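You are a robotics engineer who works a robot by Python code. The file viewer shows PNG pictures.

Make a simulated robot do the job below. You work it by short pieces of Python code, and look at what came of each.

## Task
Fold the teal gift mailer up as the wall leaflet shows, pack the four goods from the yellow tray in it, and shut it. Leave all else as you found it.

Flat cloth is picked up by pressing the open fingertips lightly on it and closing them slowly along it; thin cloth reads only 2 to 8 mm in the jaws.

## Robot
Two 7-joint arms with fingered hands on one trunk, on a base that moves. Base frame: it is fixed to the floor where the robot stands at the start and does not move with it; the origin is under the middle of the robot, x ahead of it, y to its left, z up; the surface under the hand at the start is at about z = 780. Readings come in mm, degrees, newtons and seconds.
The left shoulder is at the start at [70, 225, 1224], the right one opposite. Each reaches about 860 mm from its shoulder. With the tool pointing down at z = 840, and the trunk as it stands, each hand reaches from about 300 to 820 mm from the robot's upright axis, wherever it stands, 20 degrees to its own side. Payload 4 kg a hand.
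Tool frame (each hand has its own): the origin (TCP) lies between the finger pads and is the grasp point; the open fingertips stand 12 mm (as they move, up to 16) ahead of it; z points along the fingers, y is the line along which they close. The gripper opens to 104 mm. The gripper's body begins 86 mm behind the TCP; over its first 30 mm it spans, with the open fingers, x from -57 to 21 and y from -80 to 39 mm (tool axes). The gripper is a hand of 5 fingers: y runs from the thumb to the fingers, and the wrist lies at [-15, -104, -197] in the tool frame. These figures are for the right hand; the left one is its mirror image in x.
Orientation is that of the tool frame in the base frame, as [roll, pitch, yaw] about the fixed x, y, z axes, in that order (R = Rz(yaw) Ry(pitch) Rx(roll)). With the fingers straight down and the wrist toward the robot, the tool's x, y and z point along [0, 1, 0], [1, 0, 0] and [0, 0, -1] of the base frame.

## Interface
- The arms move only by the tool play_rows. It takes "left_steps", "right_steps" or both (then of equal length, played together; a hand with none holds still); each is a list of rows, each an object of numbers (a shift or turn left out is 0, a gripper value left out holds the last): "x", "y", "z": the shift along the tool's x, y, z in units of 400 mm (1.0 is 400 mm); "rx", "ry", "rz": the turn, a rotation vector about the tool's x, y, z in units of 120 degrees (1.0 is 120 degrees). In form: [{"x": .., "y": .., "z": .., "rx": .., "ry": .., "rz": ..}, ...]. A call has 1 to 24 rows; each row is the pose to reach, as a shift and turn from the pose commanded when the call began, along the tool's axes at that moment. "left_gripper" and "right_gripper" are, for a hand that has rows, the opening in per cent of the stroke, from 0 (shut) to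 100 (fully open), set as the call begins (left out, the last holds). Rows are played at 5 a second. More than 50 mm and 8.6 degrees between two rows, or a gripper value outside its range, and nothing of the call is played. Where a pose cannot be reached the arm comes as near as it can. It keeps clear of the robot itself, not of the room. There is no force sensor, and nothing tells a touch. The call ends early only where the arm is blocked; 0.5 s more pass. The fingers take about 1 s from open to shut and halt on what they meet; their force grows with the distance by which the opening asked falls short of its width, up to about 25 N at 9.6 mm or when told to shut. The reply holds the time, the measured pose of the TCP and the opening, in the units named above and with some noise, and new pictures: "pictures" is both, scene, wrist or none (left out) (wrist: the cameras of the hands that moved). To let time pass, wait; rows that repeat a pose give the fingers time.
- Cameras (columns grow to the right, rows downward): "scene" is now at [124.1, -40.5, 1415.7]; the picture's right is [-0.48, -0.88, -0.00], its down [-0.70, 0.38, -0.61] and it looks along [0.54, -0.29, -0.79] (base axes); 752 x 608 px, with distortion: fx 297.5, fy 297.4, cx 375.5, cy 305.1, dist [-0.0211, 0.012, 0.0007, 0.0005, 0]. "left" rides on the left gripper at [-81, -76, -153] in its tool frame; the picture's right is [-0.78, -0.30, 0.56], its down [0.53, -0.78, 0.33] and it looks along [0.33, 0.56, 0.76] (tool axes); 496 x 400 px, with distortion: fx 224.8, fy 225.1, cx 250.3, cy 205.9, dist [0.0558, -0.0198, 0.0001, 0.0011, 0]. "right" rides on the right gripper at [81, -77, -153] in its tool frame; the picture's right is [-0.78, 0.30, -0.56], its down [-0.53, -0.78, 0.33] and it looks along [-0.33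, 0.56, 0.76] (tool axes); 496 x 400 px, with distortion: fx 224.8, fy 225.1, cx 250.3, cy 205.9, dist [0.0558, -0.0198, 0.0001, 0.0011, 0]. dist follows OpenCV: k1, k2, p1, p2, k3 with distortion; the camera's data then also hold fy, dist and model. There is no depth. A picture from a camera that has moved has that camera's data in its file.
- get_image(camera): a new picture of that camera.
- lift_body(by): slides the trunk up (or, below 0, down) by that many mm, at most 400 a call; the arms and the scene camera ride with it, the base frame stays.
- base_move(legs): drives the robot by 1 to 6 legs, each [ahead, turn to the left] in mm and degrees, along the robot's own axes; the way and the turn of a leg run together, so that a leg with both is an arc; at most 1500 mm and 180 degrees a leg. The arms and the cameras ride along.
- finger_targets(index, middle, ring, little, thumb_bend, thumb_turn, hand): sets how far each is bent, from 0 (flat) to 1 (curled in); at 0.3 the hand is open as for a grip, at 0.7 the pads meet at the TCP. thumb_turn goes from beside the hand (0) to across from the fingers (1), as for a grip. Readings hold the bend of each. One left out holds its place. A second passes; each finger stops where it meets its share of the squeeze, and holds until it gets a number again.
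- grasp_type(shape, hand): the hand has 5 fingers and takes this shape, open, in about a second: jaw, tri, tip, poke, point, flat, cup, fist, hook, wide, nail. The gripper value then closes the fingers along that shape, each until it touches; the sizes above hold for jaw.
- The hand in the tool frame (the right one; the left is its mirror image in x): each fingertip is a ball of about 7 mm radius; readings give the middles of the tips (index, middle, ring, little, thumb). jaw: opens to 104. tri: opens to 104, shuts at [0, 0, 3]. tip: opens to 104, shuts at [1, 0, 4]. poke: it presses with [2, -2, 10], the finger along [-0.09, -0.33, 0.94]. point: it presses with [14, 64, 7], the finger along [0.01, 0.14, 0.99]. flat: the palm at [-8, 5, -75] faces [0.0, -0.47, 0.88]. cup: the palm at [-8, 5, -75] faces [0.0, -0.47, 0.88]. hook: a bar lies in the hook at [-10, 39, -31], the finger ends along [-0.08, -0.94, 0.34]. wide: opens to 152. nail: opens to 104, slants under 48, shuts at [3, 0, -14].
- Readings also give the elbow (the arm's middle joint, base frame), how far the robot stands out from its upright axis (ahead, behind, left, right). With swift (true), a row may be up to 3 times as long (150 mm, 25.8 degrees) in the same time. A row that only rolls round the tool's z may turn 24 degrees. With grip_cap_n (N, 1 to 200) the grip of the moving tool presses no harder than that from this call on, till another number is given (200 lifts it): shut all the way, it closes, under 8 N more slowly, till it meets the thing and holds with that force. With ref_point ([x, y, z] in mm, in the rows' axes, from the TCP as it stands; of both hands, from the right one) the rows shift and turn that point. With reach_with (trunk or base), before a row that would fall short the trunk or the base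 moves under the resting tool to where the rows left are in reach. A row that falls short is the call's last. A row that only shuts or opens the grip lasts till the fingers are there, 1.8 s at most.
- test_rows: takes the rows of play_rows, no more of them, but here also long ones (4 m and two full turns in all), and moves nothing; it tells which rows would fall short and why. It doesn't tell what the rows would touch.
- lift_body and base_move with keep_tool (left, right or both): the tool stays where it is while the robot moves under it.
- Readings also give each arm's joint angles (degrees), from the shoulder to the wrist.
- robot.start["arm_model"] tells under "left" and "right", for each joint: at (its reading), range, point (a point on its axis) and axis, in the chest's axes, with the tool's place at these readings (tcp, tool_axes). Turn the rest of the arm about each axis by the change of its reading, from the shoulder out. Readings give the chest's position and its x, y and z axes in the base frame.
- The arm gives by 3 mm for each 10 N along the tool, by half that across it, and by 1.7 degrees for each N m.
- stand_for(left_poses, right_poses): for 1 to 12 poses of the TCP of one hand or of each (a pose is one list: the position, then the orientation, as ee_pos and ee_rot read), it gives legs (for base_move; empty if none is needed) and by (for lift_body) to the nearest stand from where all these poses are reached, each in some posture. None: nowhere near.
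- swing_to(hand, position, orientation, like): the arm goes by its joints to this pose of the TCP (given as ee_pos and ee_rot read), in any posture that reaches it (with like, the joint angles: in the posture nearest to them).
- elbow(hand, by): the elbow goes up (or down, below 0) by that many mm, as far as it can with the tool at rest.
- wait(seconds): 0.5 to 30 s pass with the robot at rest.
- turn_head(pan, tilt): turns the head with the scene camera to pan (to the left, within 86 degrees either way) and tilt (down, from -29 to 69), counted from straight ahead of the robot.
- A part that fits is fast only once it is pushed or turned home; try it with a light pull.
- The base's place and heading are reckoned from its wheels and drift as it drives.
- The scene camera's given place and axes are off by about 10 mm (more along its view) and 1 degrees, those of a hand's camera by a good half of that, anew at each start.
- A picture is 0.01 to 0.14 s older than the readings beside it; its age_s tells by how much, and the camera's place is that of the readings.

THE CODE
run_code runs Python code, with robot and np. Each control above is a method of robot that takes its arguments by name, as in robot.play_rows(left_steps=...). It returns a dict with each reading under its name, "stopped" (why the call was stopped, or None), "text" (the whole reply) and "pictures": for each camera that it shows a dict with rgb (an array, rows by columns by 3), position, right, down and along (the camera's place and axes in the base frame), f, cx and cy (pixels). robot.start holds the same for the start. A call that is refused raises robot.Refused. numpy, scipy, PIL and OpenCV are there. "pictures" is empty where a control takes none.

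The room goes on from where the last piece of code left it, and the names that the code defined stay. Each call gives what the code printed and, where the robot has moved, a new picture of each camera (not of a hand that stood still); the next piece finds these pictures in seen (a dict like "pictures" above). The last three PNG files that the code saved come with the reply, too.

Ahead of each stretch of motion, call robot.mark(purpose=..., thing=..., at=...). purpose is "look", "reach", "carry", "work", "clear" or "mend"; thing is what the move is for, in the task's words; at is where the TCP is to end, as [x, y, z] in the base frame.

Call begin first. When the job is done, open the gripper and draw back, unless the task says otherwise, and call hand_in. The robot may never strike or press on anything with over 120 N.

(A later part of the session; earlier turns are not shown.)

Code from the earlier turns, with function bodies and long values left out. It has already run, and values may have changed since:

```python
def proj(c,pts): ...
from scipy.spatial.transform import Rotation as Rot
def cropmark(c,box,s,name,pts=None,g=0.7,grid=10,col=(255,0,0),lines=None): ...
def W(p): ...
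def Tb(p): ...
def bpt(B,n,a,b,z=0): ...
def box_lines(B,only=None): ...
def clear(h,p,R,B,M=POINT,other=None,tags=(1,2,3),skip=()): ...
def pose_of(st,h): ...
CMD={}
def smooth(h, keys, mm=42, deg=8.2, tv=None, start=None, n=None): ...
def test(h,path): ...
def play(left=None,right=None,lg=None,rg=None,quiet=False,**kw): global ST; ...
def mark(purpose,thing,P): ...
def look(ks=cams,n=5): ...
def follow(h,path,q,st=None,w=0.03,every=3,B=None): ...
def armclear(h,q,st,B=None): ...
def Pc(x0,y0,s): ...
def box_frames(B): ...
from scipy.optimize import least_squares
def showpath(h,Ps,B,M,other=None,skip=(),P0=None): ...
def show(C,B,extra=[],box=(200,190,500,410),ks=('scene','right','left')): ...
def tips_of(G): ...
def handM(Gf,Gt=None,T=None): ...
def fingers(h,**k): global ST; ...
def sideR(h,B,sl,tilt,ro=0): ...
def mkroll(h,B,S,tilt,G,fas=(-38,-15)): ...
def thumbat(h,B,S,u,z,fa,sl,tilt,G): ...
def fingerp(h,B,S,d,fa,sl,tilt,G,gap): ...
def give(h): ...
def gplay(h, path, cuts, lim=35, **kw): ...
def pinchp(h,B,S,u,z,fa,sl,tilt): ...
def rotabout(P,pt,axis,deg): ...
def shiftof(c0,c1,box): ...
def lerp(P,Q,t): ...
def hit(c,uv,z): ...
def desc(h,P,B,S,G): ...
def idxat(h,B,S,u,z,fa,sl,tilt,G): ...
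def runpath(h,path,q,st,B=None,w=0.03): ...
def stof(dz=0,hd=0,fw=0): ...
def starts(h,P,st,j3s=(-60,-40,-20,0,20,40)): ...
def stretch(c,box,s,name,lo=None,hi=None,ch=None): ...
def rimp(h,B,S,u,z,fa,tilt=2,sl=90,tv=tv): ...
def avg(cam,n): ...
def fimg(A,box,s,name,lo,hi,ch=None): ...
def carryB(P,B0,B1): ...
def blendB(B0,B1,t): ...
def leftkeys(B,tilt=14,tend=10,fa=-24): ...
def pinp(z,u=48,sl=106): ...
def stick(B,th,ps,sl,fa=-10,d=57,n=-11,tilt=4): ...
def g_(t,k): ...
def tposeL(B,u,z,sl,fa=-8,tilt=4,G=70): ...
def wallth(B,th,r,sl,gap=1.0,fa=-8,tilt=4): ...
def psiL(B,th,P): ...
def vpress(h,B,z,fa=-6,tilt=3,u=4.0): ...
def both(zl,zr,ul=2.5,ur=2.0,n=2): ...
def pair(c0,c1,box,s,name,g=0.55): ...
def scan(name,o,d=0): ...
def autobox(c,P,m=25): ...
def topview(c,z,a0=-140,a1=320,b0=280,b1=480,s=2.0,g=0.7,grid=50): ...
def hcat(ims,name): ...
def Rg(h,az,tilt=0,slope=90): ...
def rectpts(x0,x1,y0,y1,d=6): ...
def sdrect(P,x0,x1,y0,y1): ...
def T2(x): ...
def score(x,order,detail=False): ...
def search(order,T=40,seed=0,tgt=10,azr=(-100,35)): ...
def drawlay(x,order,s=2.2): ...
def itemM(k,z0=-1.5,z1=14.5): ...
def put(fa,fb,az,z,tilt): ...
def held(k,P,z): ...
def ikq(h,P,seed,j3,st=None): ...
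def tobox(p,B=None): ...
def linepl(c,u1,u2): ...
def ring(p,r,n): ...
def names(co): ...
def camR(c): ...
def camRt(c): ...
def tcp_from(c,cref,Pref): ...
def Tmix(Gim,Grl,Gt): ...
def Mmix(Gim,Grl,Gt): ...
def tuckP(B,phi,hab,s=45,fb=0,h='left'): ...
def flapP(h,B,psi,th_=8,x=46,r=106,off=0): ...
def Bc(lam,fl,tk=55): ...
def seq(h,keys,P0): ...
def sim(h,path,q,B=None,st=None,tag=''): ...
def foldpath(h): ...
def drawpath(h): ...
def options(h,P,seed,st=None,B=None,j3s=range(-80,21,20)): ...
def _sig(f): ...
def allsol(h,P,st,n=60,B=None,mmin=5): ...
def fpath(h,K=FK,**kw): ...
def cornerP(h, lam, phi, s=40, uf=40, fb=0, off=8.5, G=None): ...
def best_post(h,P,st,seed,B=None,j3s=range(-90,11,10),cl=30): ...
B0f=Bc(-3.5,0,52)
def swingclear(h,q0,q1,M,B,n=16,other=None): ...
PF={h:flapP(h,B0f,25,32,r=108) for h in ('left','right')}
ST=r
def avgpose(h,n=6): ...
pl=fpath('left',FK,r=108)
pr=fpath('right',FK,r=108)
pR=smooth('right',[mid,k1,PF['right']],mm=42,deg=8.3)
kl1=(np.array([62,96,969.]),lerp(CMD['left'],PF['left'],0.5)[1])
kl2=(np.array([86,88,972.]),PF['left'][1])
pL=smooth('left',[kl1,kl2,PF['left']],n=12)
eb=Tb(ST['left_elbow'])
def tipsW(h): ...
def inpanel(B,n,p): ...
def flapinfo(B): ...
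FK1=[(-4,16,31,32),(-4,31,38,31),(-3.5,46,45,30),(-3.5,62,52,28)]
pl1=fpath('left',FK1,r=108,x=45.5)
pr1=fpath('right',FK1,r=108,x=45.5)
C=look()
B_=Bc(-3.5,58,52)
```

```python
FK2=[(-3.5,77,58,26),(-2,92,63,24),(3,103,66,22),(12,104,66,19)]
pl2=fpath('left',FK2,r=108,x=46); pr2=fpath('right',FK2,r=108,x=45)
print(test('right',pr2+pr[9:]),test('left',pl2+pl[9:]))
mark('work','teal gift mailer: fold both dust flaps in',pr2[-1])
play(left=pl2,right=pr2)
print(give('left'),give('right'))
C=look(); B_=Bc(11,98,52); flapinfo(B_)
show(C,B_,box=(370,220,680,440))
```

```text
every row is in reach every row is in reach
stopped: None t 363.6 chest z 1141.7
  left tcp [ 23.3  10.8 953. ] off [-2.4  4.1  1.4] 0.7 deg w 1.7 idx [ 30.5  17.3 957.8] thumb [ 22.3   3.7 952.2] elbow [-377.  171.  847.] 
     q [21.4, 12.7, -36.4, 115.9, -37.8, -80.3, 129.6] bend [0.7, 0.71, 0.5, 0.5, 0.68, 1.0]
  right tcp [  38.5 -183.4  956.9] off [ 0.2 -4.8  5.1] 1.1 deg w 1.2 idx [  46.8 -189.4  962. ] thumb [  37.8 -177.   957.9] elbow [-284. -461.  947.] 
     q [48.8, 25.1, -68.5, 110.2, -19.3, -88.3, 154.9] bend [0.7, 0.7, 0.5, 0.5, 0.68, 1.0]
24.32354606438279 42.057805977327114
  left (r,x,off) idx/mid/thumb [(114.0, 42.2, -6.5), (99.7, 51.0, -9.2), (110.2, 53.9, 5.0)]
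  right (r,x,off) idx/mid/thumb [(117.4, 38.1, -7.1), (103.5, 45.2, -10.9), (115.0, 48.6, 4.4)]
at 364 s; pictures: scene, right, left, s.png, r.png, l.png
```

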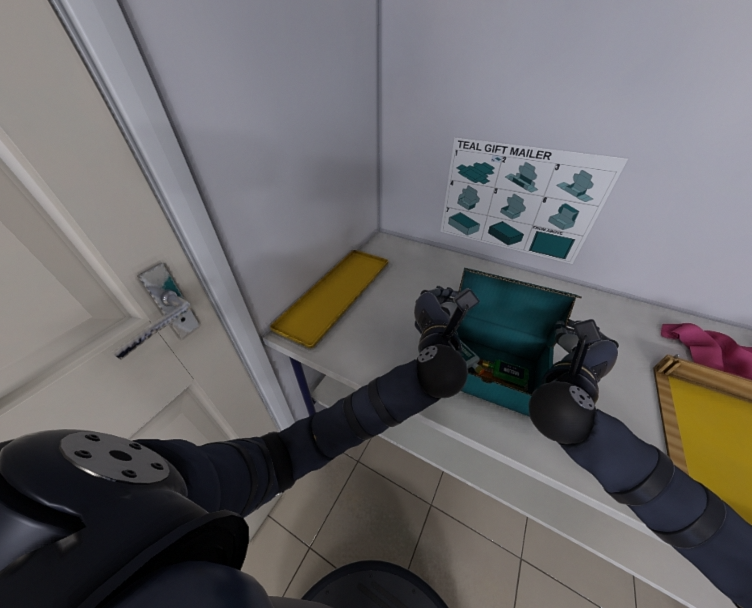

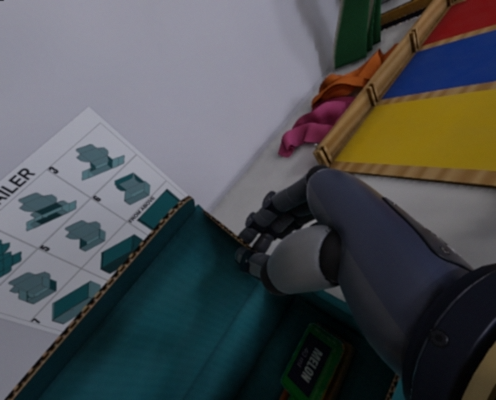

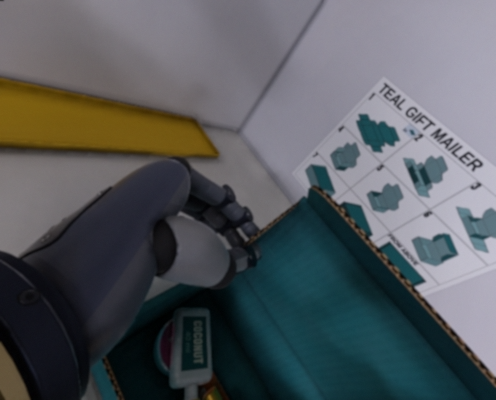

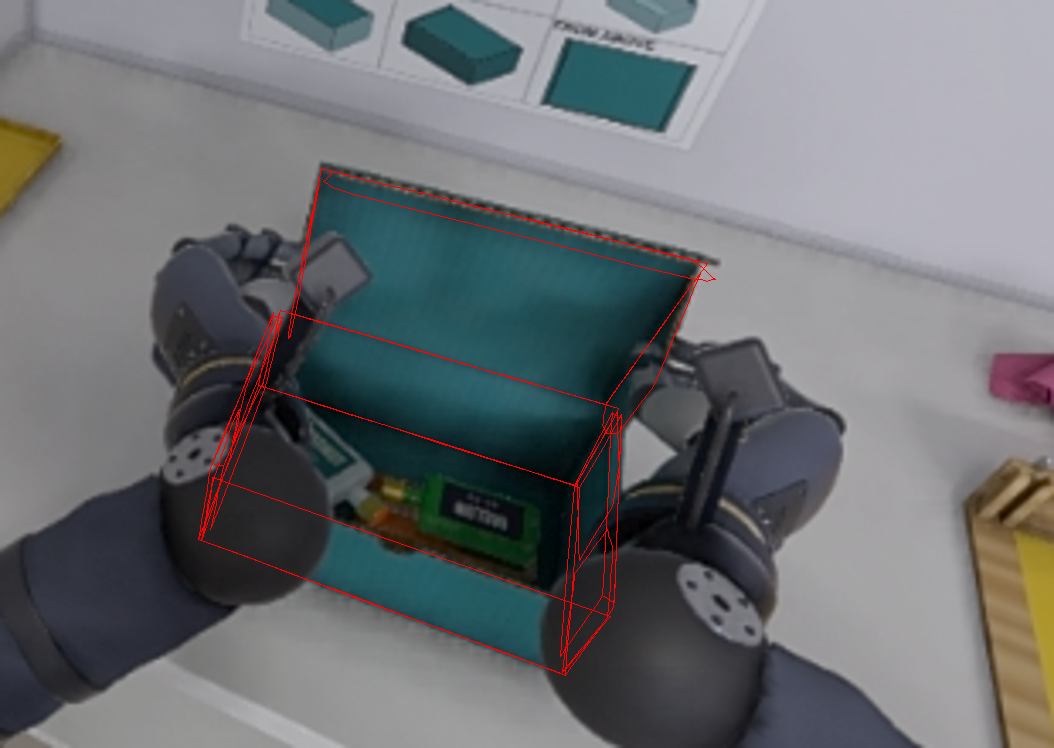

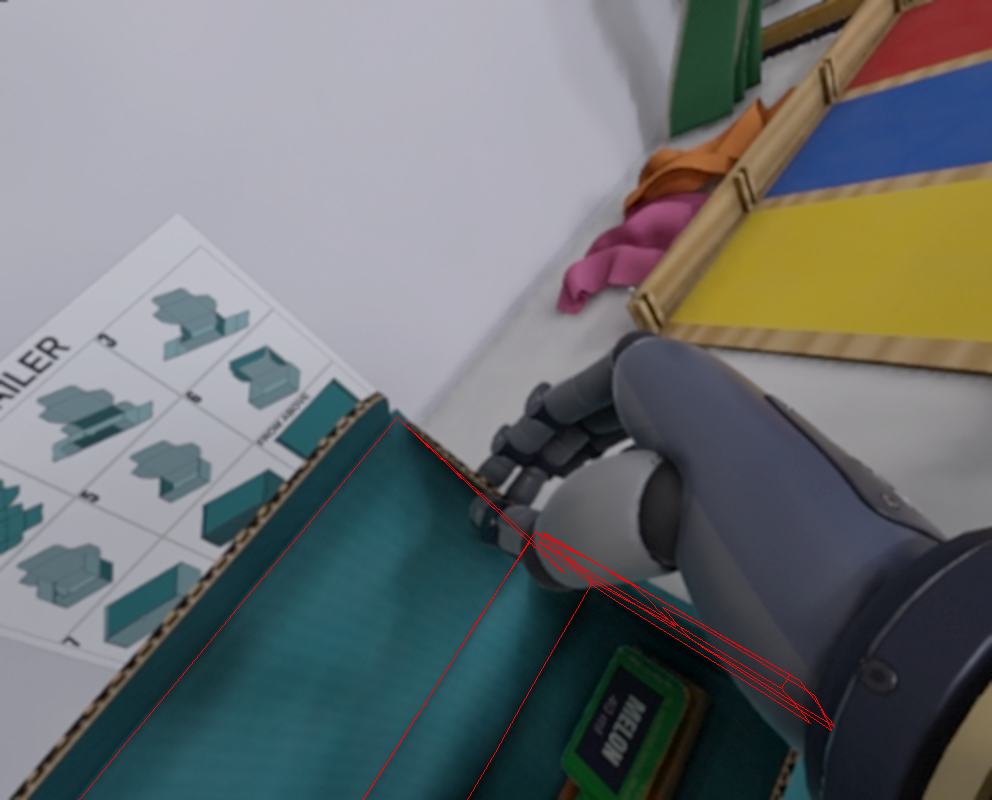

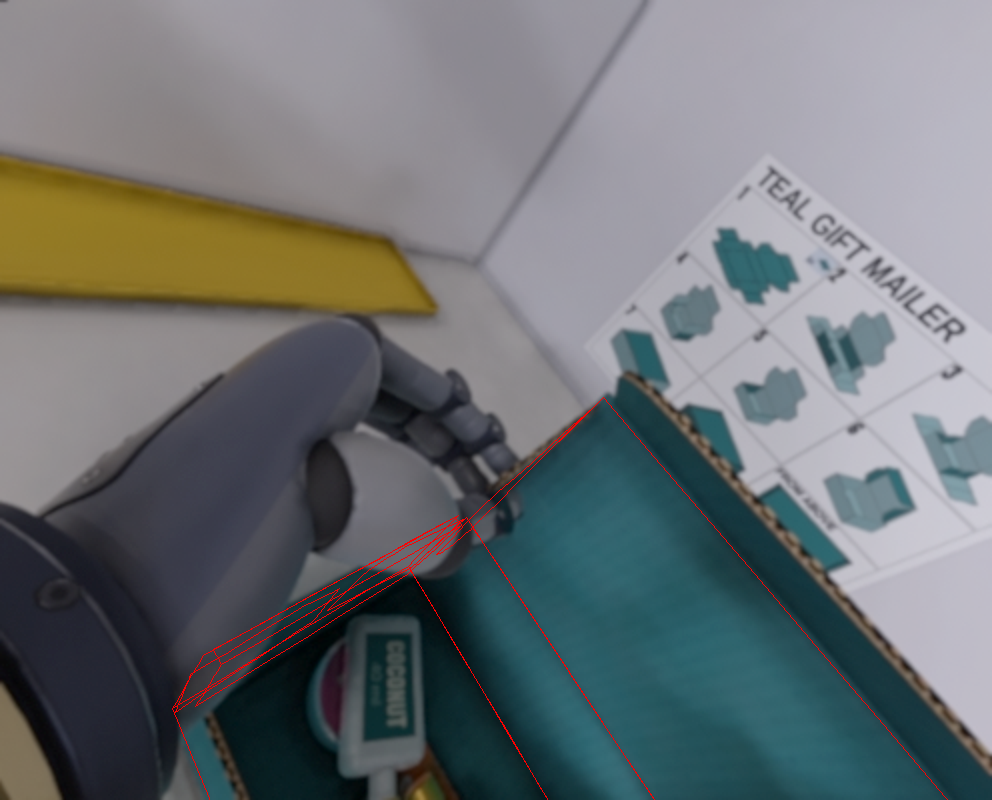

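```python
print(ST['chest axes'],ST['chest position'])
for h in ('left','right'):
    Pa=avgpose(h,8); print(h,'off',(Pa[0]-CMD[h][0]).round(1),'tool',((Pa[0]-CMD[h][0])@Pa[1]).round(1),'rot world',np.degrees(Rot.from_matrix(Pa[1]@CMD[h][1].T).as_rotvec()).round(2))
    print('   tips box',tobox(tipsW(h)).round(1).tolist())
C=look(n=10)
cropmark(C['scene'],(520,290,610,390),10,'s.png',grid=0,g=0.5)
cropmark(C['right'],(180,180,360,340),5.5,'r.png',grid=0,g=0.5)
cropmark(C['left'],(140,175,330,335),5.5,'l.png',grid=0,g=0.5)
```

```text
[[0.917, -0.399, 0.001], [0.399, 0.917, 0.0007], [-0.0012, -0.0003, 1.0]] [-32.6, -155.2, 1141.7]
left off [-2.4  4.1  1.4] tool [-0.2  3.1 -3.9] rot world [ 0.14 -0.37  0.63]
   tips box [[16.6, 103.0, 179.5], [10.4, 104.5, 163.8], [14.7, 130.2, 149.6], [0.0, 139.3, 137.5], [7.5, 90.0, 173.9]]
right off [ 0.2 -4.8  5.1] tool [ 4.2  4.3 -3.5] rot world [ 0.22 -0.56 -0.92]
   tips box [[19.9, -104.2, 183.7], [15.1, -107.0, 168.5], [17.9, -131.9, 152.9], [3.8, -139.7, 141.6], [11.7, -91.3, 179.6]]
at 364 s; pictures: s.png, r.png, l.png
```

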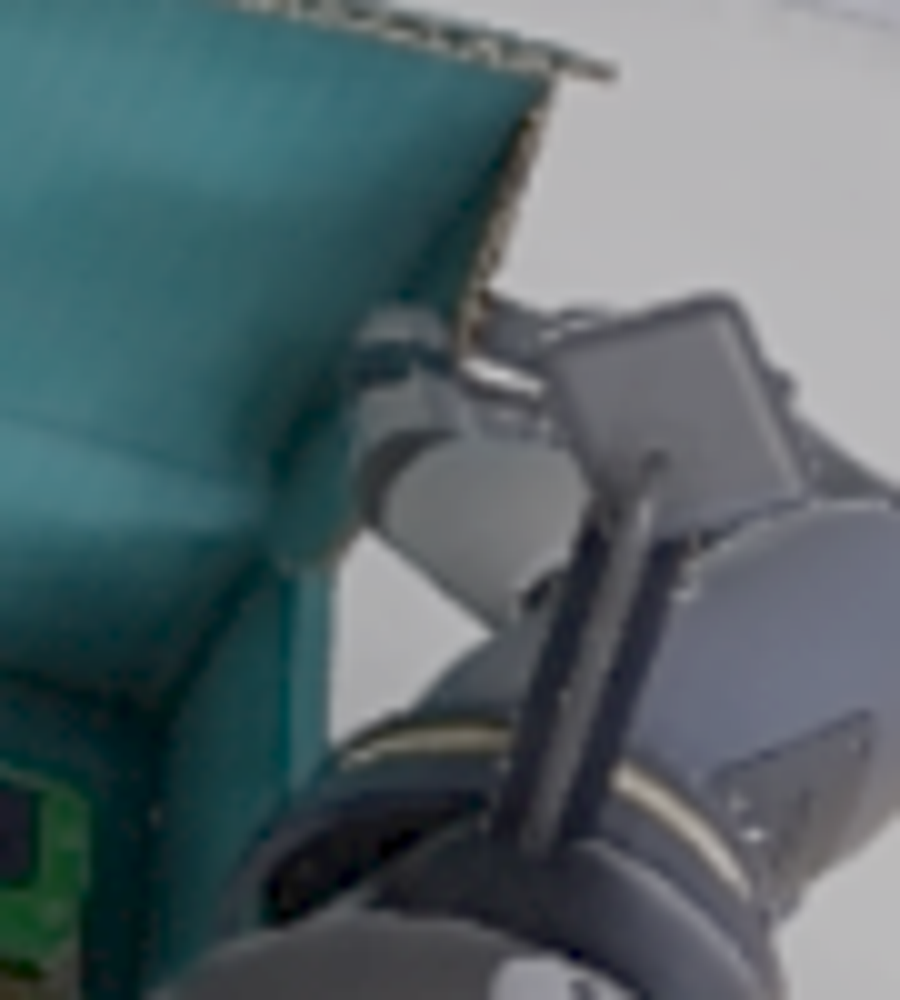

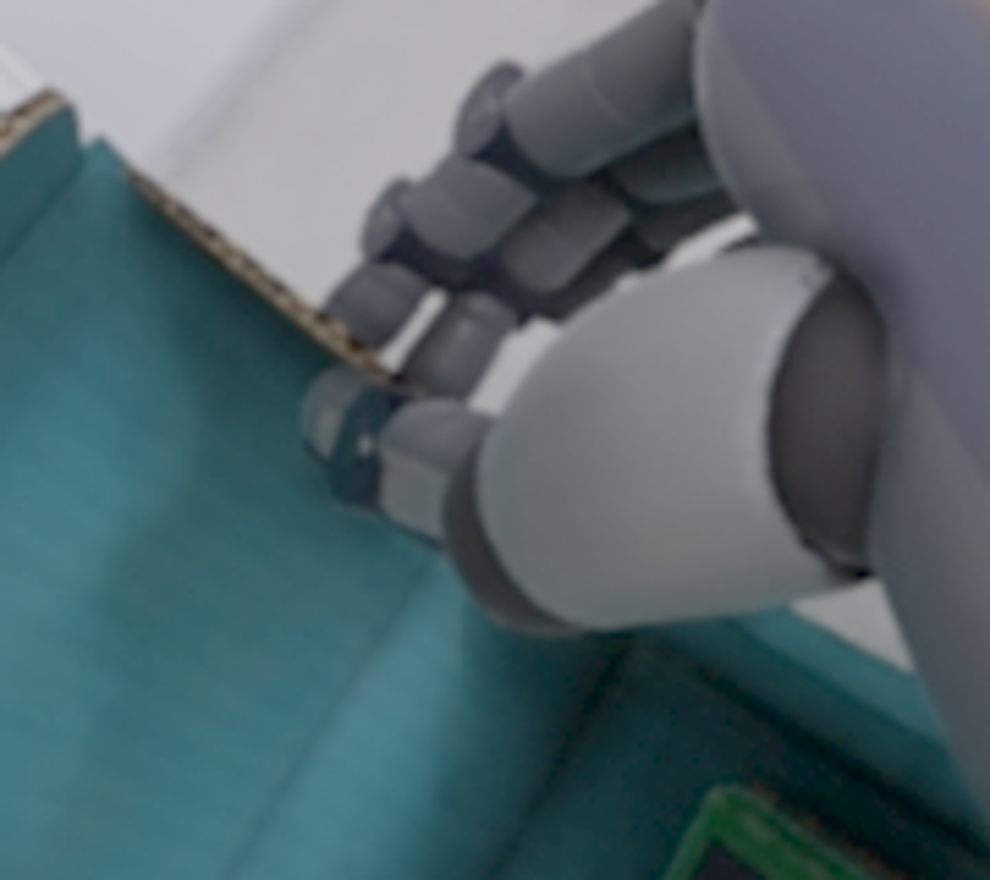

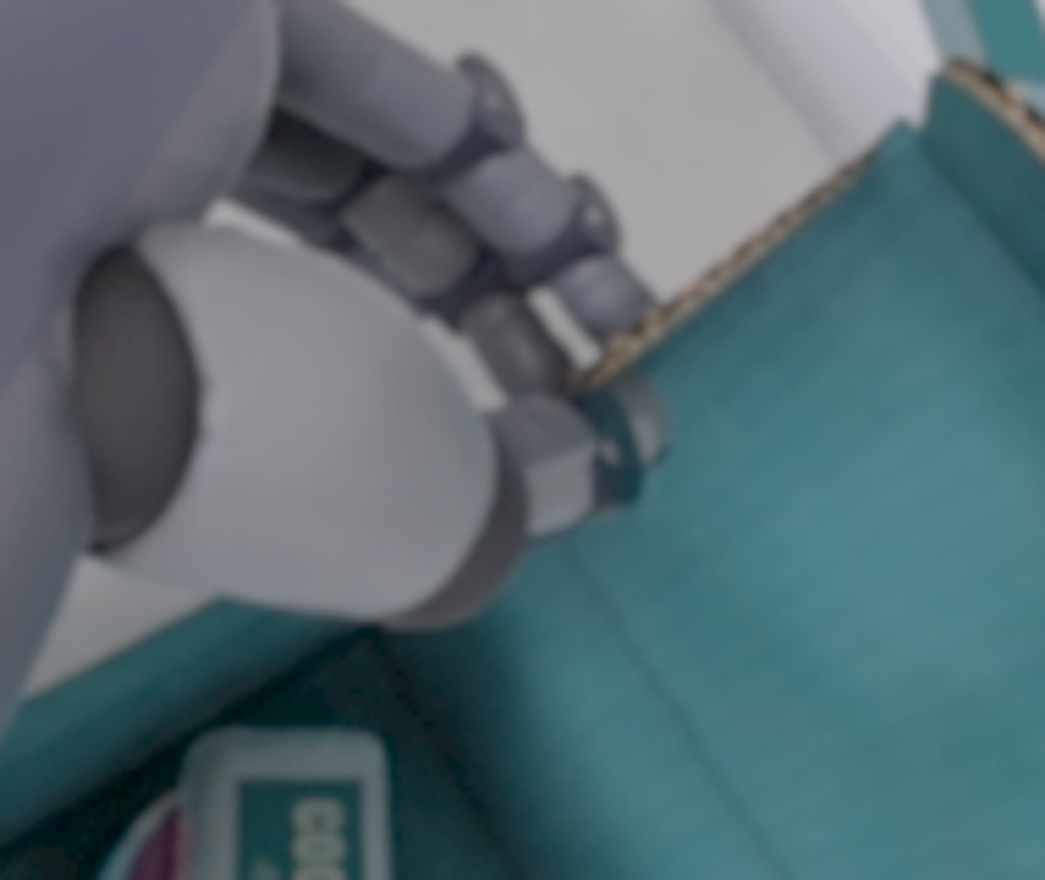

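```python
def fitL(B,free,pts,lines,prior=None):
    # pts: (cam,panel,(a,b),uv); lines: (cam,panel,(a0,b0),(a1,b1),uv on that line)
    def f(x):
        Bx=dict(B,**dict(zip(free,x))); r=[]
        for c,n,ab,uv in pts: r+=list(proj(c,W(bpt(Bx,n,*ab)))[0]-uv)
        for c,n,p,q,uv in lines:
            L_=proj(c,W(np.linspace(bpt(Bx,n,*p),bpt(Bx,n,*q),30))); i=min(np.linalg.norm(L_-uv,axis=1).argmin(),28); d=L_[i+1]-L_[i]; d/=np.linalg.norm(d)
            r.append(d[0]*(uv[1]-L_[i][1])-d[1]*(uv[0]-L_[i][0]))
        r+=[(xx-B.get(k,0))/(prior or {}).get(k,30) for k,xx in zip(free,x)]
        return r
    s=least_squares(f,[B.get(k,0)+1e-3 for k in free],diff_step=1e-3); Bx=dict(B,**{k:round(float(v),1) for k,v in zip(free,s.x)})
    print({k:Bx[k] for k in free},'res',np.round(s.fun[:-len(free)],1)); return Bx
pr_=Pc(180,180,5.5); pl_=Pc(140,175,5.5); ps_=Pc(520,290,10)
pts=[(C['right'],'lid',(296.5,-102.5),pr_(100,140)),(C['left'],'lid',(296.5,102.5),pl_(905,124))]
lines=[(C['right'],'dustR',(288,-102.5),(265,-168),pr_(400,384)),(C['right'],'dustR',(288,-102.5),(265,-168),pr_(250,268)),
       (C['left'],'dustL',(288,102.5),(265,168),pl_(600,370)),(C['left'],'dustL',(288,102.5),(265,168),pl_(750,248)),
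       (C['scene'],'dustR',(288,-102.5),(265,-168),ps_(468,330)),(C['scene'],'dustR',(288,-102.5),(265,-168),ps_(535,115)),
       (C['right'],'lid',(149.7,-102.5),(149.7,102.5),pr_(330,690)),(C['left'],'lid',(149.7,-102.5),(149.7,102.5),pl_(690,720))]
B1_=fitL(Bc(9,97,52),['a','b','yaw','lid','dustL','dustR'],pts,lines,prior=dict(a=3,b=3,yaw=2))
L_=box_lines(B1_)
cropmark(C['scene'],(440,255,610,425),6,'s.png',grid=0,g=0.55,lines=L_)
cropmark(C['right'],(140,180,420,400),3.6,'r.png',grid=0,g=0.55,lines=L_)
cropmark(C['left'],(70,175,350,400),3.6,'l.png',grid=0,g=0.55,lines=L_)
flapinfo(B1_)
```

```text
{'a': 22.4, 'b': -87.5, 'yaw': 3.8, 'lid': 14.6, 'dustL': 93.9, 'dustR': 94.3} res [-1.3  1.2 -0.1  0.8 -0.7 -0.7 -0.3  0.7  2.   2.   0.7 -0.4]
  left (r,x,off) idx/mid/thumb [(113.7, 45.6, -4.6), (99.3, 54.4, -6.7), (109.7, 56.5, 7.7)]
  right (r,x,off) idx/mid/thumb [(117.3, 42.4, -4.0), (103.2, 49.6, -7.3), (114.8, 52.1, 8.3)]
at 364 s; pictures: s.png, r.png, l.png
```

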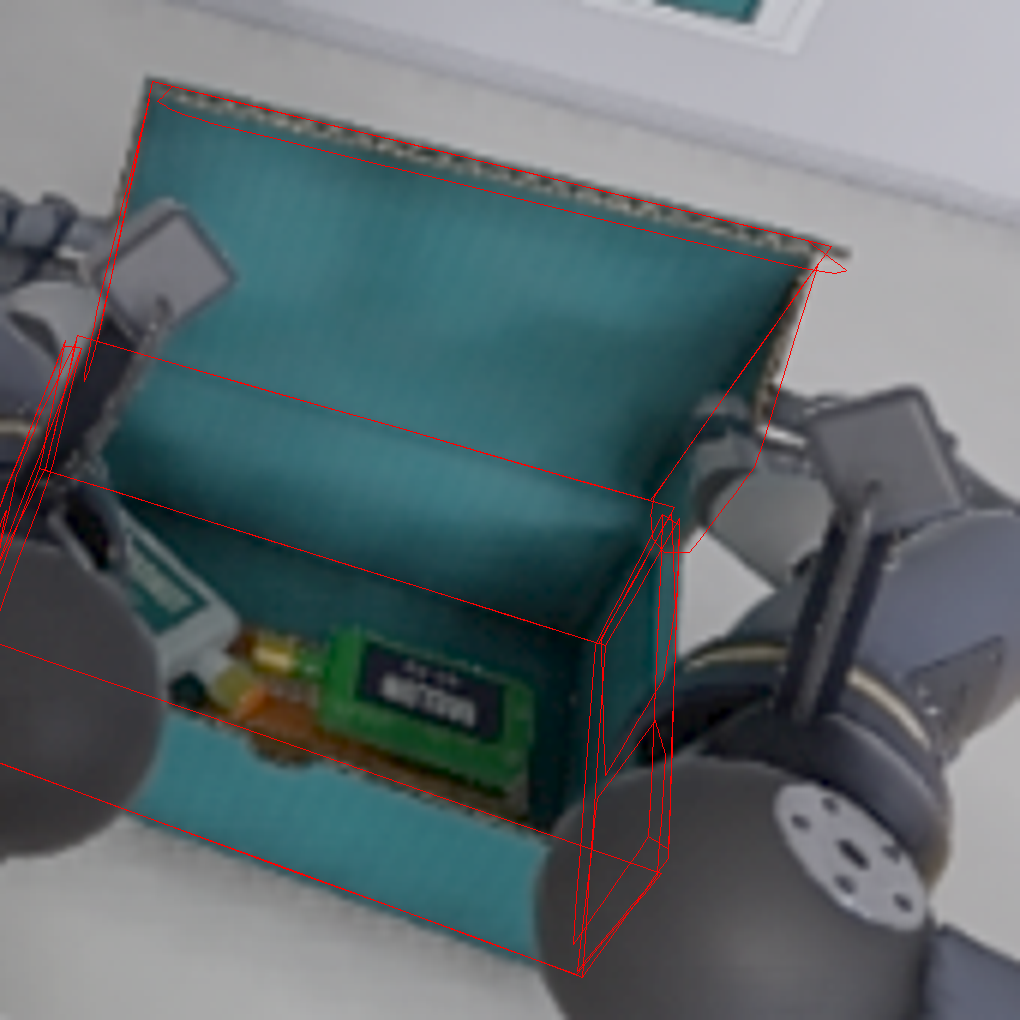

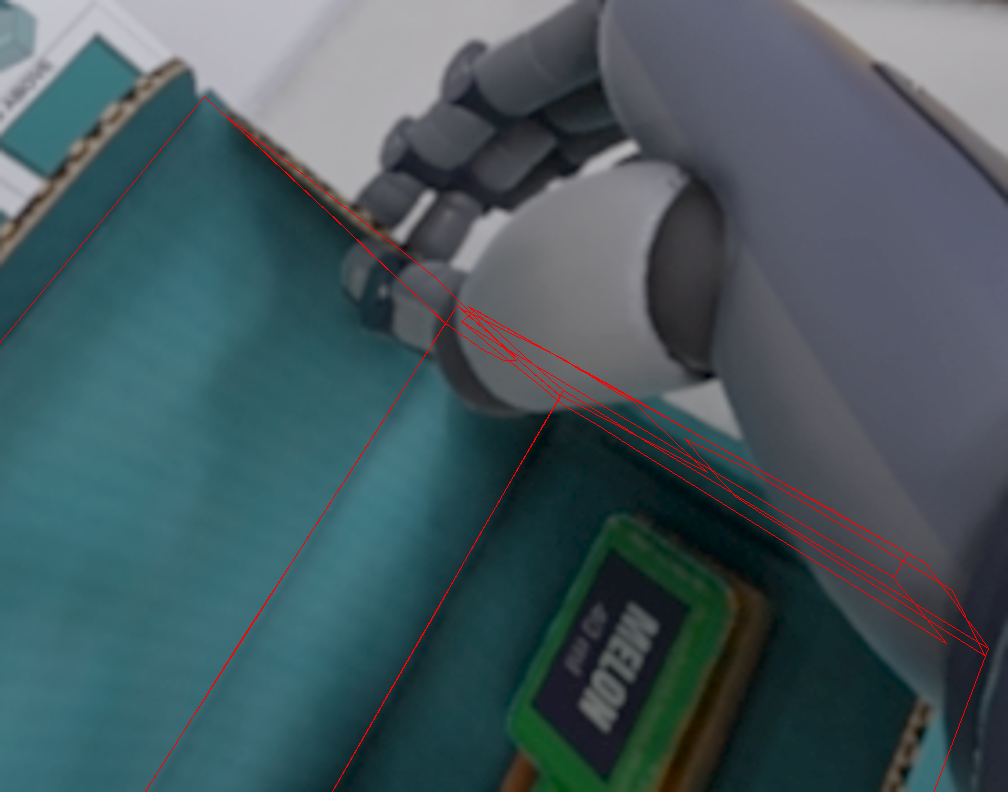

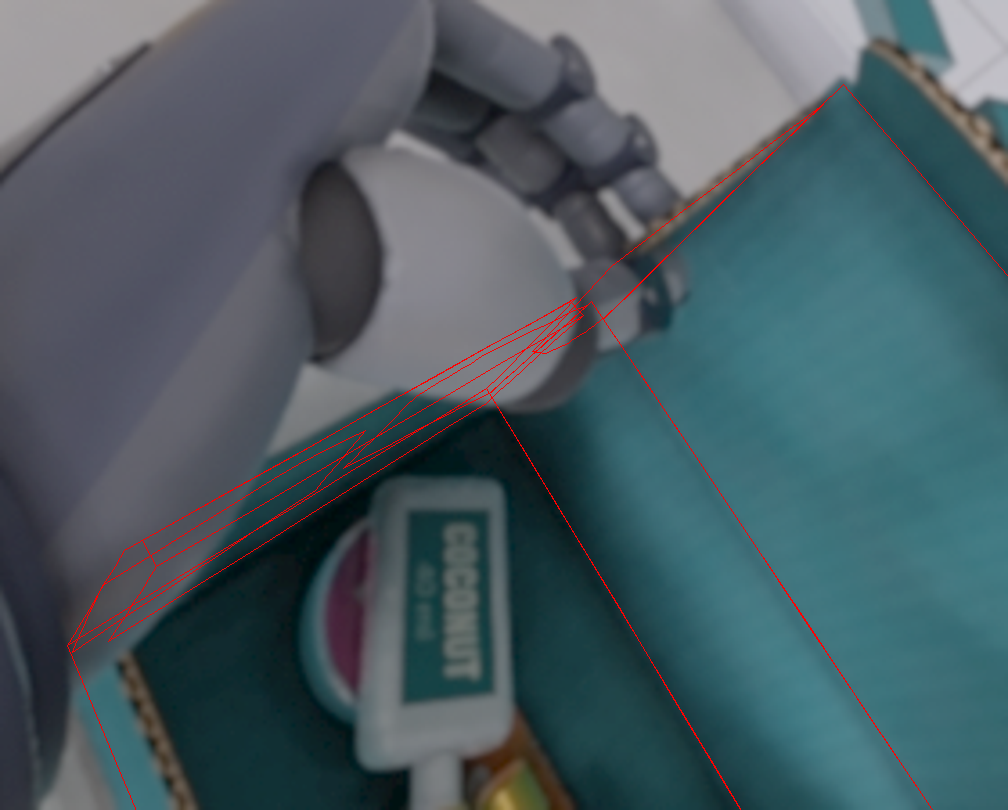

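```python
FK3=[(21,106,66,18),(30,106,66,16)]
pl3=[flapP('left',Bc(l,f,52),ps,t,r=r_,x=47) for (l,f,ps,t),r_ in zip(FK3,(109,110))]
pr3=[flapP('right',Bc(l,f,52),ps,t,r=r_,x=45) for (l,f,ps,t),r_ in zip(FK3,(111,113))]
mark('work','teal gift mailer: draw the lid down, flaps inside',pr3[-1])
play(left=pl3,right=pr3)
print(give('left'),give('right'),ST['chest axes'][2])
C=look(n=8); B_=Bc(29,97,52); flapinfo(B_)
L_=box_lines(B_)
cropmark(C['scene'],(410,265,630,435),5,'s.png',grid=0,g=0.55,lines=L_)
cropmark(C['right'],(60,130,440,400),2.8,'r.png',grid=0,g=0.55,lines=L_)
cropmark(C['left'],(56,130,436,400),2.8,'l.png',grid=0,g=0.55,lines=L_)
```

```text
stopped: None t 364.7 chest z 1143.0
  left tcp [ -4.9   6.9 930.8] off [-2.7  3.9  3.1] 0.6 deg w 2.6 idx [  3.1  15.  935. ] thumb [ -5.9  -0.1 930.1] elbow [-411.  186.  833.] 
     q [14.8, 14.4, -38.9, 118.0, -44.3, -76.9, 136.4] bend [0.7, 0.7, 0.5, 0.5, 0.68, 1.0]
  right tcp [   9.2 -183.   934. ] off [-0.2 -4.1  2.7] 1.4 deg w 2.3 idx [  17.2 -190.5  939.1] thumb [   8.9 -176.9  933.8] elbow [-321. -458.  905.] 
     q [38.2, 24.3, -64.8, 113.2, -30.0, -86.5, 154.4] bend [0.69, 0.7, 0.5, 0.5, 0.68, 1.0]
26.923413526941335 28.785942981613 [-0.0009, -0.0001, 1.0]
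  left (r,x,off) idx/mid/thumb [(115.0, 40.2, -4.9), (104.9, 53.2, -6.2), (115.5, 53.0, 8.2)]
  right (r,x,off) idx/mid/thumb [(117.9, 37.1, -5.6), (106.1, 48.1, -7.2), (117.0, 47.8, 7.3)]
at 365 s; pictures: scene, right, left, s.png, r.png, l.png
```

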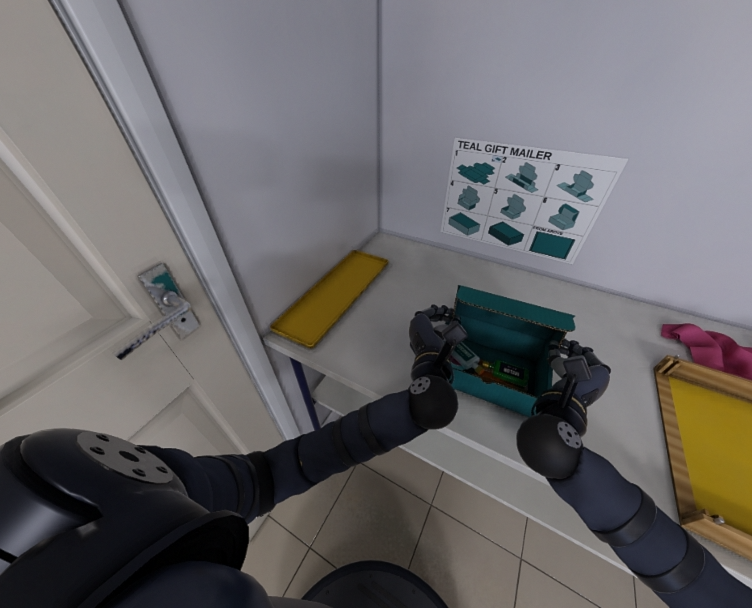

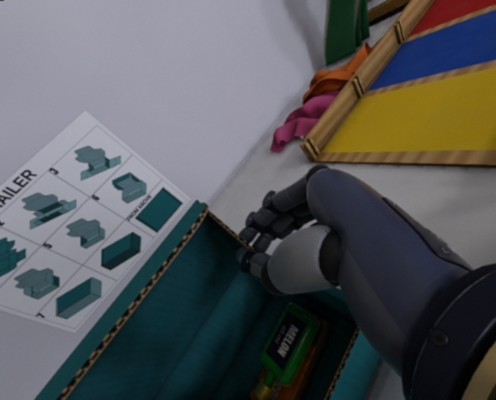

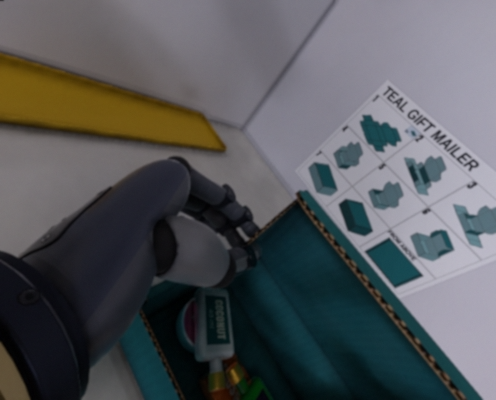

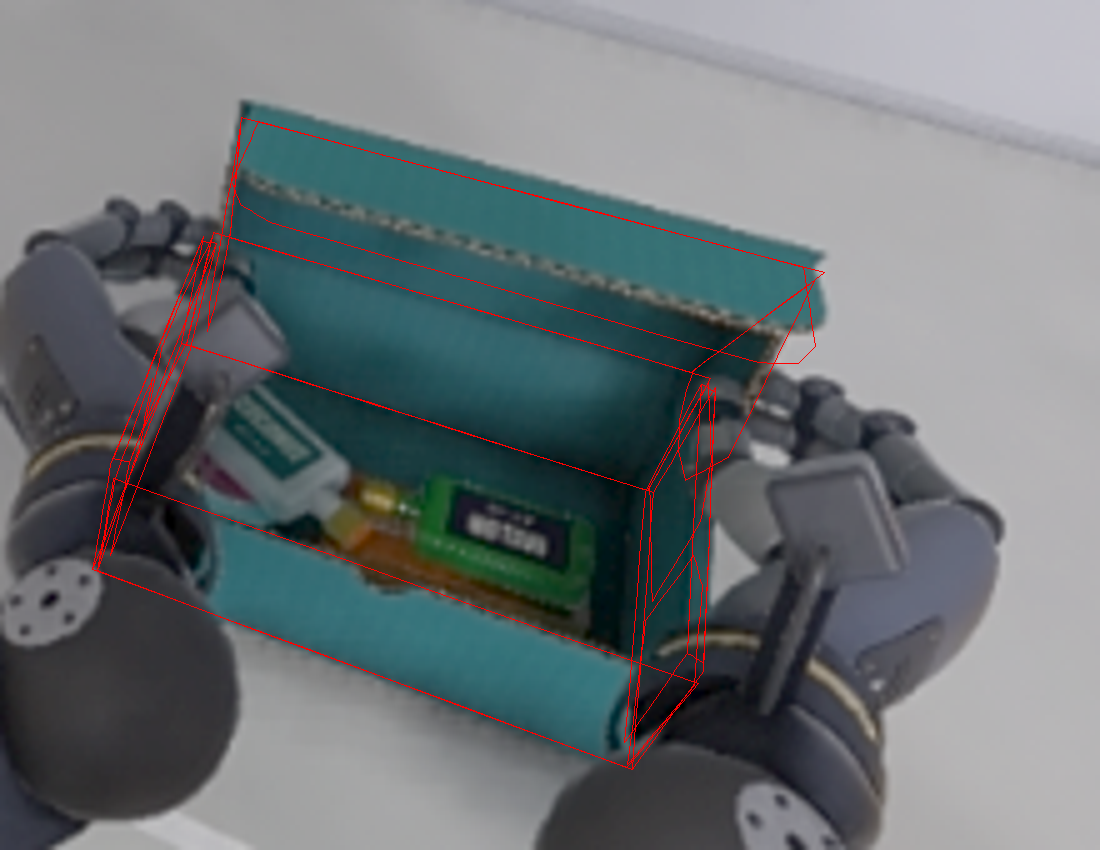

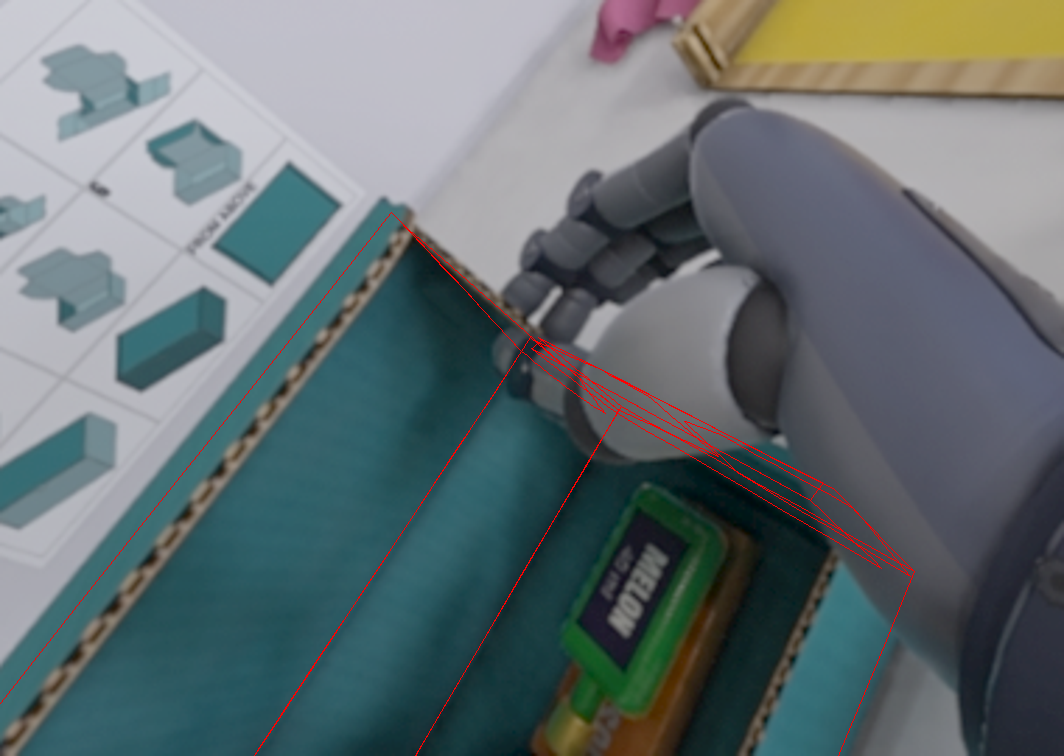

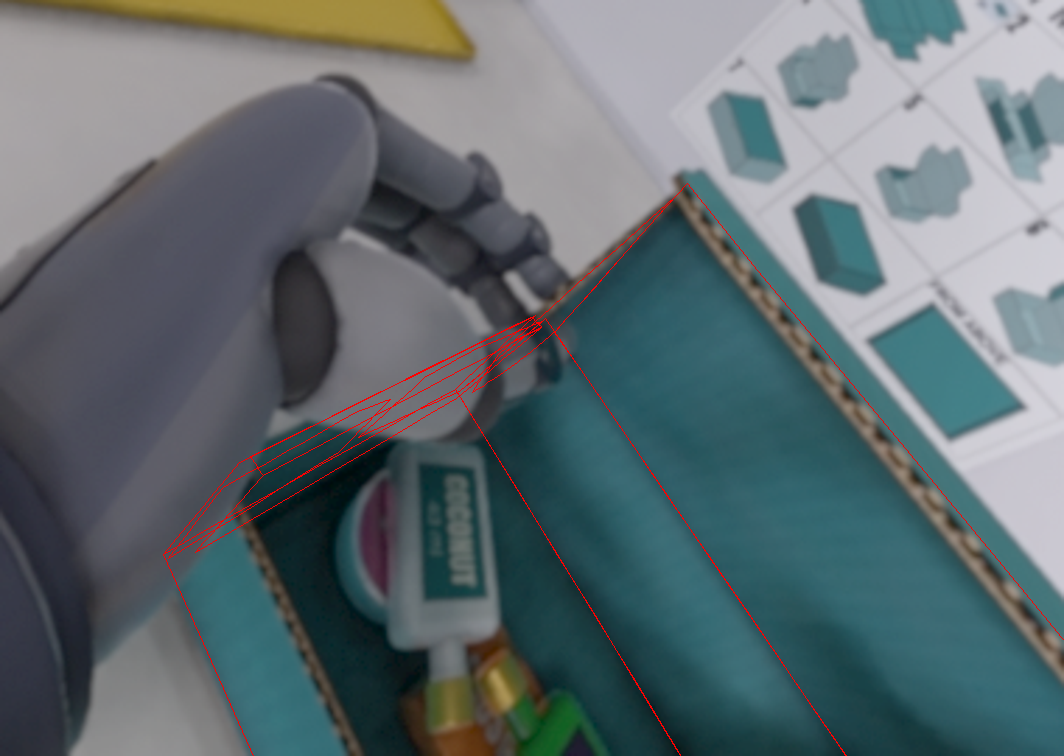

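```python
def Mnow(h):
    T_=np.array(ST[h+'_fingertips']); return handM(0,T=T_[:,1:3])
print(tips_of(14),Tmix(14,66,14))
FK4=[(39,106,66,14),(47,105,65,12),(52,104,64,11),(55,103,64,10),(58,103,64,10)]
for h,r_,x_ in (('left',110,47),('right',113,45)):
    pa=[flapP(h,Bc(l,f,52),ps,t,r=r_,x=x_) for (l,f,ps,t) in FK4]
    off=pose_of(ST,h)[0]-CMD[h][0]
    for (l,f,ps,t),p in zip(FK4,pa):
        print(h,l,tobox(p[0]+off).round(),clear(h,p[0]+off*[1,1,0.5],p[1],Bc(l-3.5,96,52),Mnow(h),tags=(0,1,2,3),skip=('dustL','dustR','lid','earFL','earFR','earBL','earBR','inL','inR')))
    print(test(h,pa))
```

```text
[[  6.4   3.8]
 [  6.5   3.6]
 [  8.    0. ]
 [ 10.  -12. ]
 [ -7.5   2.5]] [[  6.4    3.8 ]
 [  6.5    3.6 ]
 [ 33.35   0.06]
 [ 34.56 -12.63]
 [ -7.5    2.5 ]]
left 39 [-30.  95. 137.] [(21.5, 'outL', 0), (21.5, 'rimL', 0), (39.6, 'front', 1)]
left 47 [-37.  96. 121.] [(13.2, 'outL', 0), (13.2, 'rimL', 0), (33.2, 'front', 1)]
left 52 [-40.  97. 111.] [(7.3, 'outL', 0), (7.3, 'rimL', 0), (29.2, 'tuck', 2)]
left 55 [-42.  97. 105.] [(6.7, 'rimL', 0), (6.8, 'outL', 0), (23.2, 'front', 1)]
left 58 [-43.  97.  99.] [(0.8, 'rimL', 0), (2.4, 'outL', 0), (17.0, 'front', 1)]
every row is in reach
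right 39 [-28. -96. 140.] [(25.6, 'outR', 0), (25.6, 'rimR', 0), (36.8, 'tuck', 2)]
right 47 [-36. -96. 125.] [(17.8, 'outR', 0), (17.8, 'rimR', 0), (30.2, 'tuck', 2)]
right 52 [-39. -97. 114.] [(11.8, 'outR', 0), (11.8, 'rimR', 0), (26.1, 'tuck', 2)]
right 55 [-41. -98. 108.] [(8.2, 'rimR', 0), (10.4, 'outR', 0), (24.0, 'tuck', 2)]
right 58 [-42. -98. 102.] [(2.0, 'rimR', 0), (4.7, 'outR', 0), (20.1, 'front', 1)]
every row is in reach
at 365 s; pictures: scene
```

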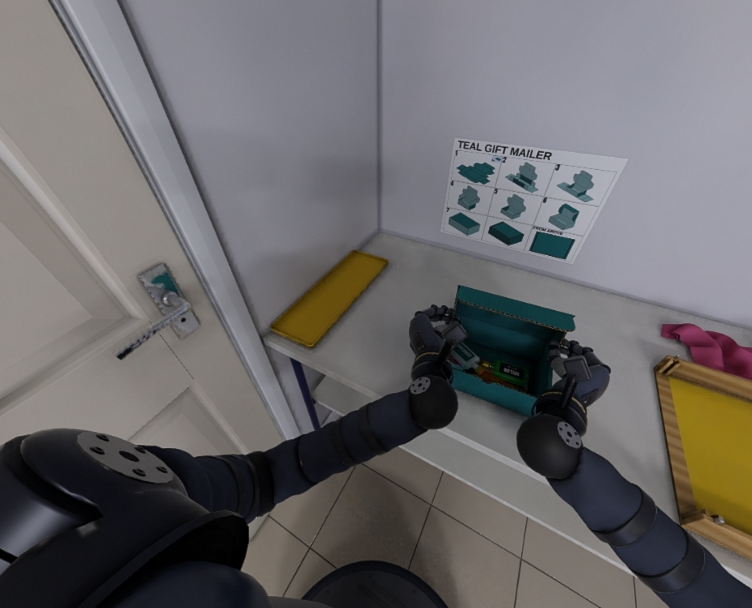

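```python
FK4=[(39,106,66,14),(47,105,65,12),(54,103,64,11)]
pl4=[flapP('left',Bc(l,f,52),ps,t,r=110,x=47) for (l,f,ps,t) in FK4]
pr4=[flapP('right',Bc(l,f,52),ps,t,r=113,x=45.5) for (l,f,ps,t) in FK4]
mark('work','teal gift mailer: draw the lid down, flaps inside',pr4[-1])
play(left=pl4,right=pr4)
print(give('left'),give('right'),ST['chest axes'][2])
C=look(n=8); B_=Bc(50,95,52); flapinfo(B_)
L_=box_lines(B_)
cropmark(C['scene'],(410,285,630,455),5,'s.png',grid=0,g=0.55,lines=L_)
cropmark(C['right'],(60,130,440,400),2.8,'r.png',grid=0,g=0.5,lines=L_)
cropmark(C['left'],(56,130,436,400),2.8,'l.png',grid=0,g=0.5,lines=L_)
```

```text
stopped: None t 365.9 chest z 1143.9
  left tcp [-25.8   8.1 883.4] off [-1.6  3.9  1. ] 0.8 deg w 3.1 idx [-17.9  14.9 888.6] thumb [-27.5   1.7 882.6] elbow [-452.  205.  833.] 
     q [7.2, 18.2, -41.2, 114.9, -53.8, -68.1, 151.0] bend [0.7, 0.7, 0.5, 0.5, 0.68, 1.0]
  right tcp [ -15.2 -185.6  888.4] off [-1.3 -2.8  3.1] 1.1 deg w 2.8 idx [  -6.7 -192.   894.9] thumb [ -15.7 -179.8  888.1] elbow [-389. -455.  866.] 
     q [23.1, 23.7, -58.8, 111.1, -45.2, -73.5, 159.0] bend [0.69, 0.69, 0.5, 0.5, 0.68, 1.0]
22.93379700362445 23.58864562629545 [-0.0007, 0.0, 1.0]
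  left (r,x,off) idx/mid/thumb [(108.1, 45.3, -5.1), (101.6, 61.0, -7.1), (112.2, 57.7, 6.4)]
  right (r,x,off) idx/mid/thumb [(113.6, 41.7, -4.6), (105.0, 56.9, -6.7), (115.4, 53.3, 7.2)]
at 366 s; pictures: scene, right, left, s.png, r.png, l.png
```

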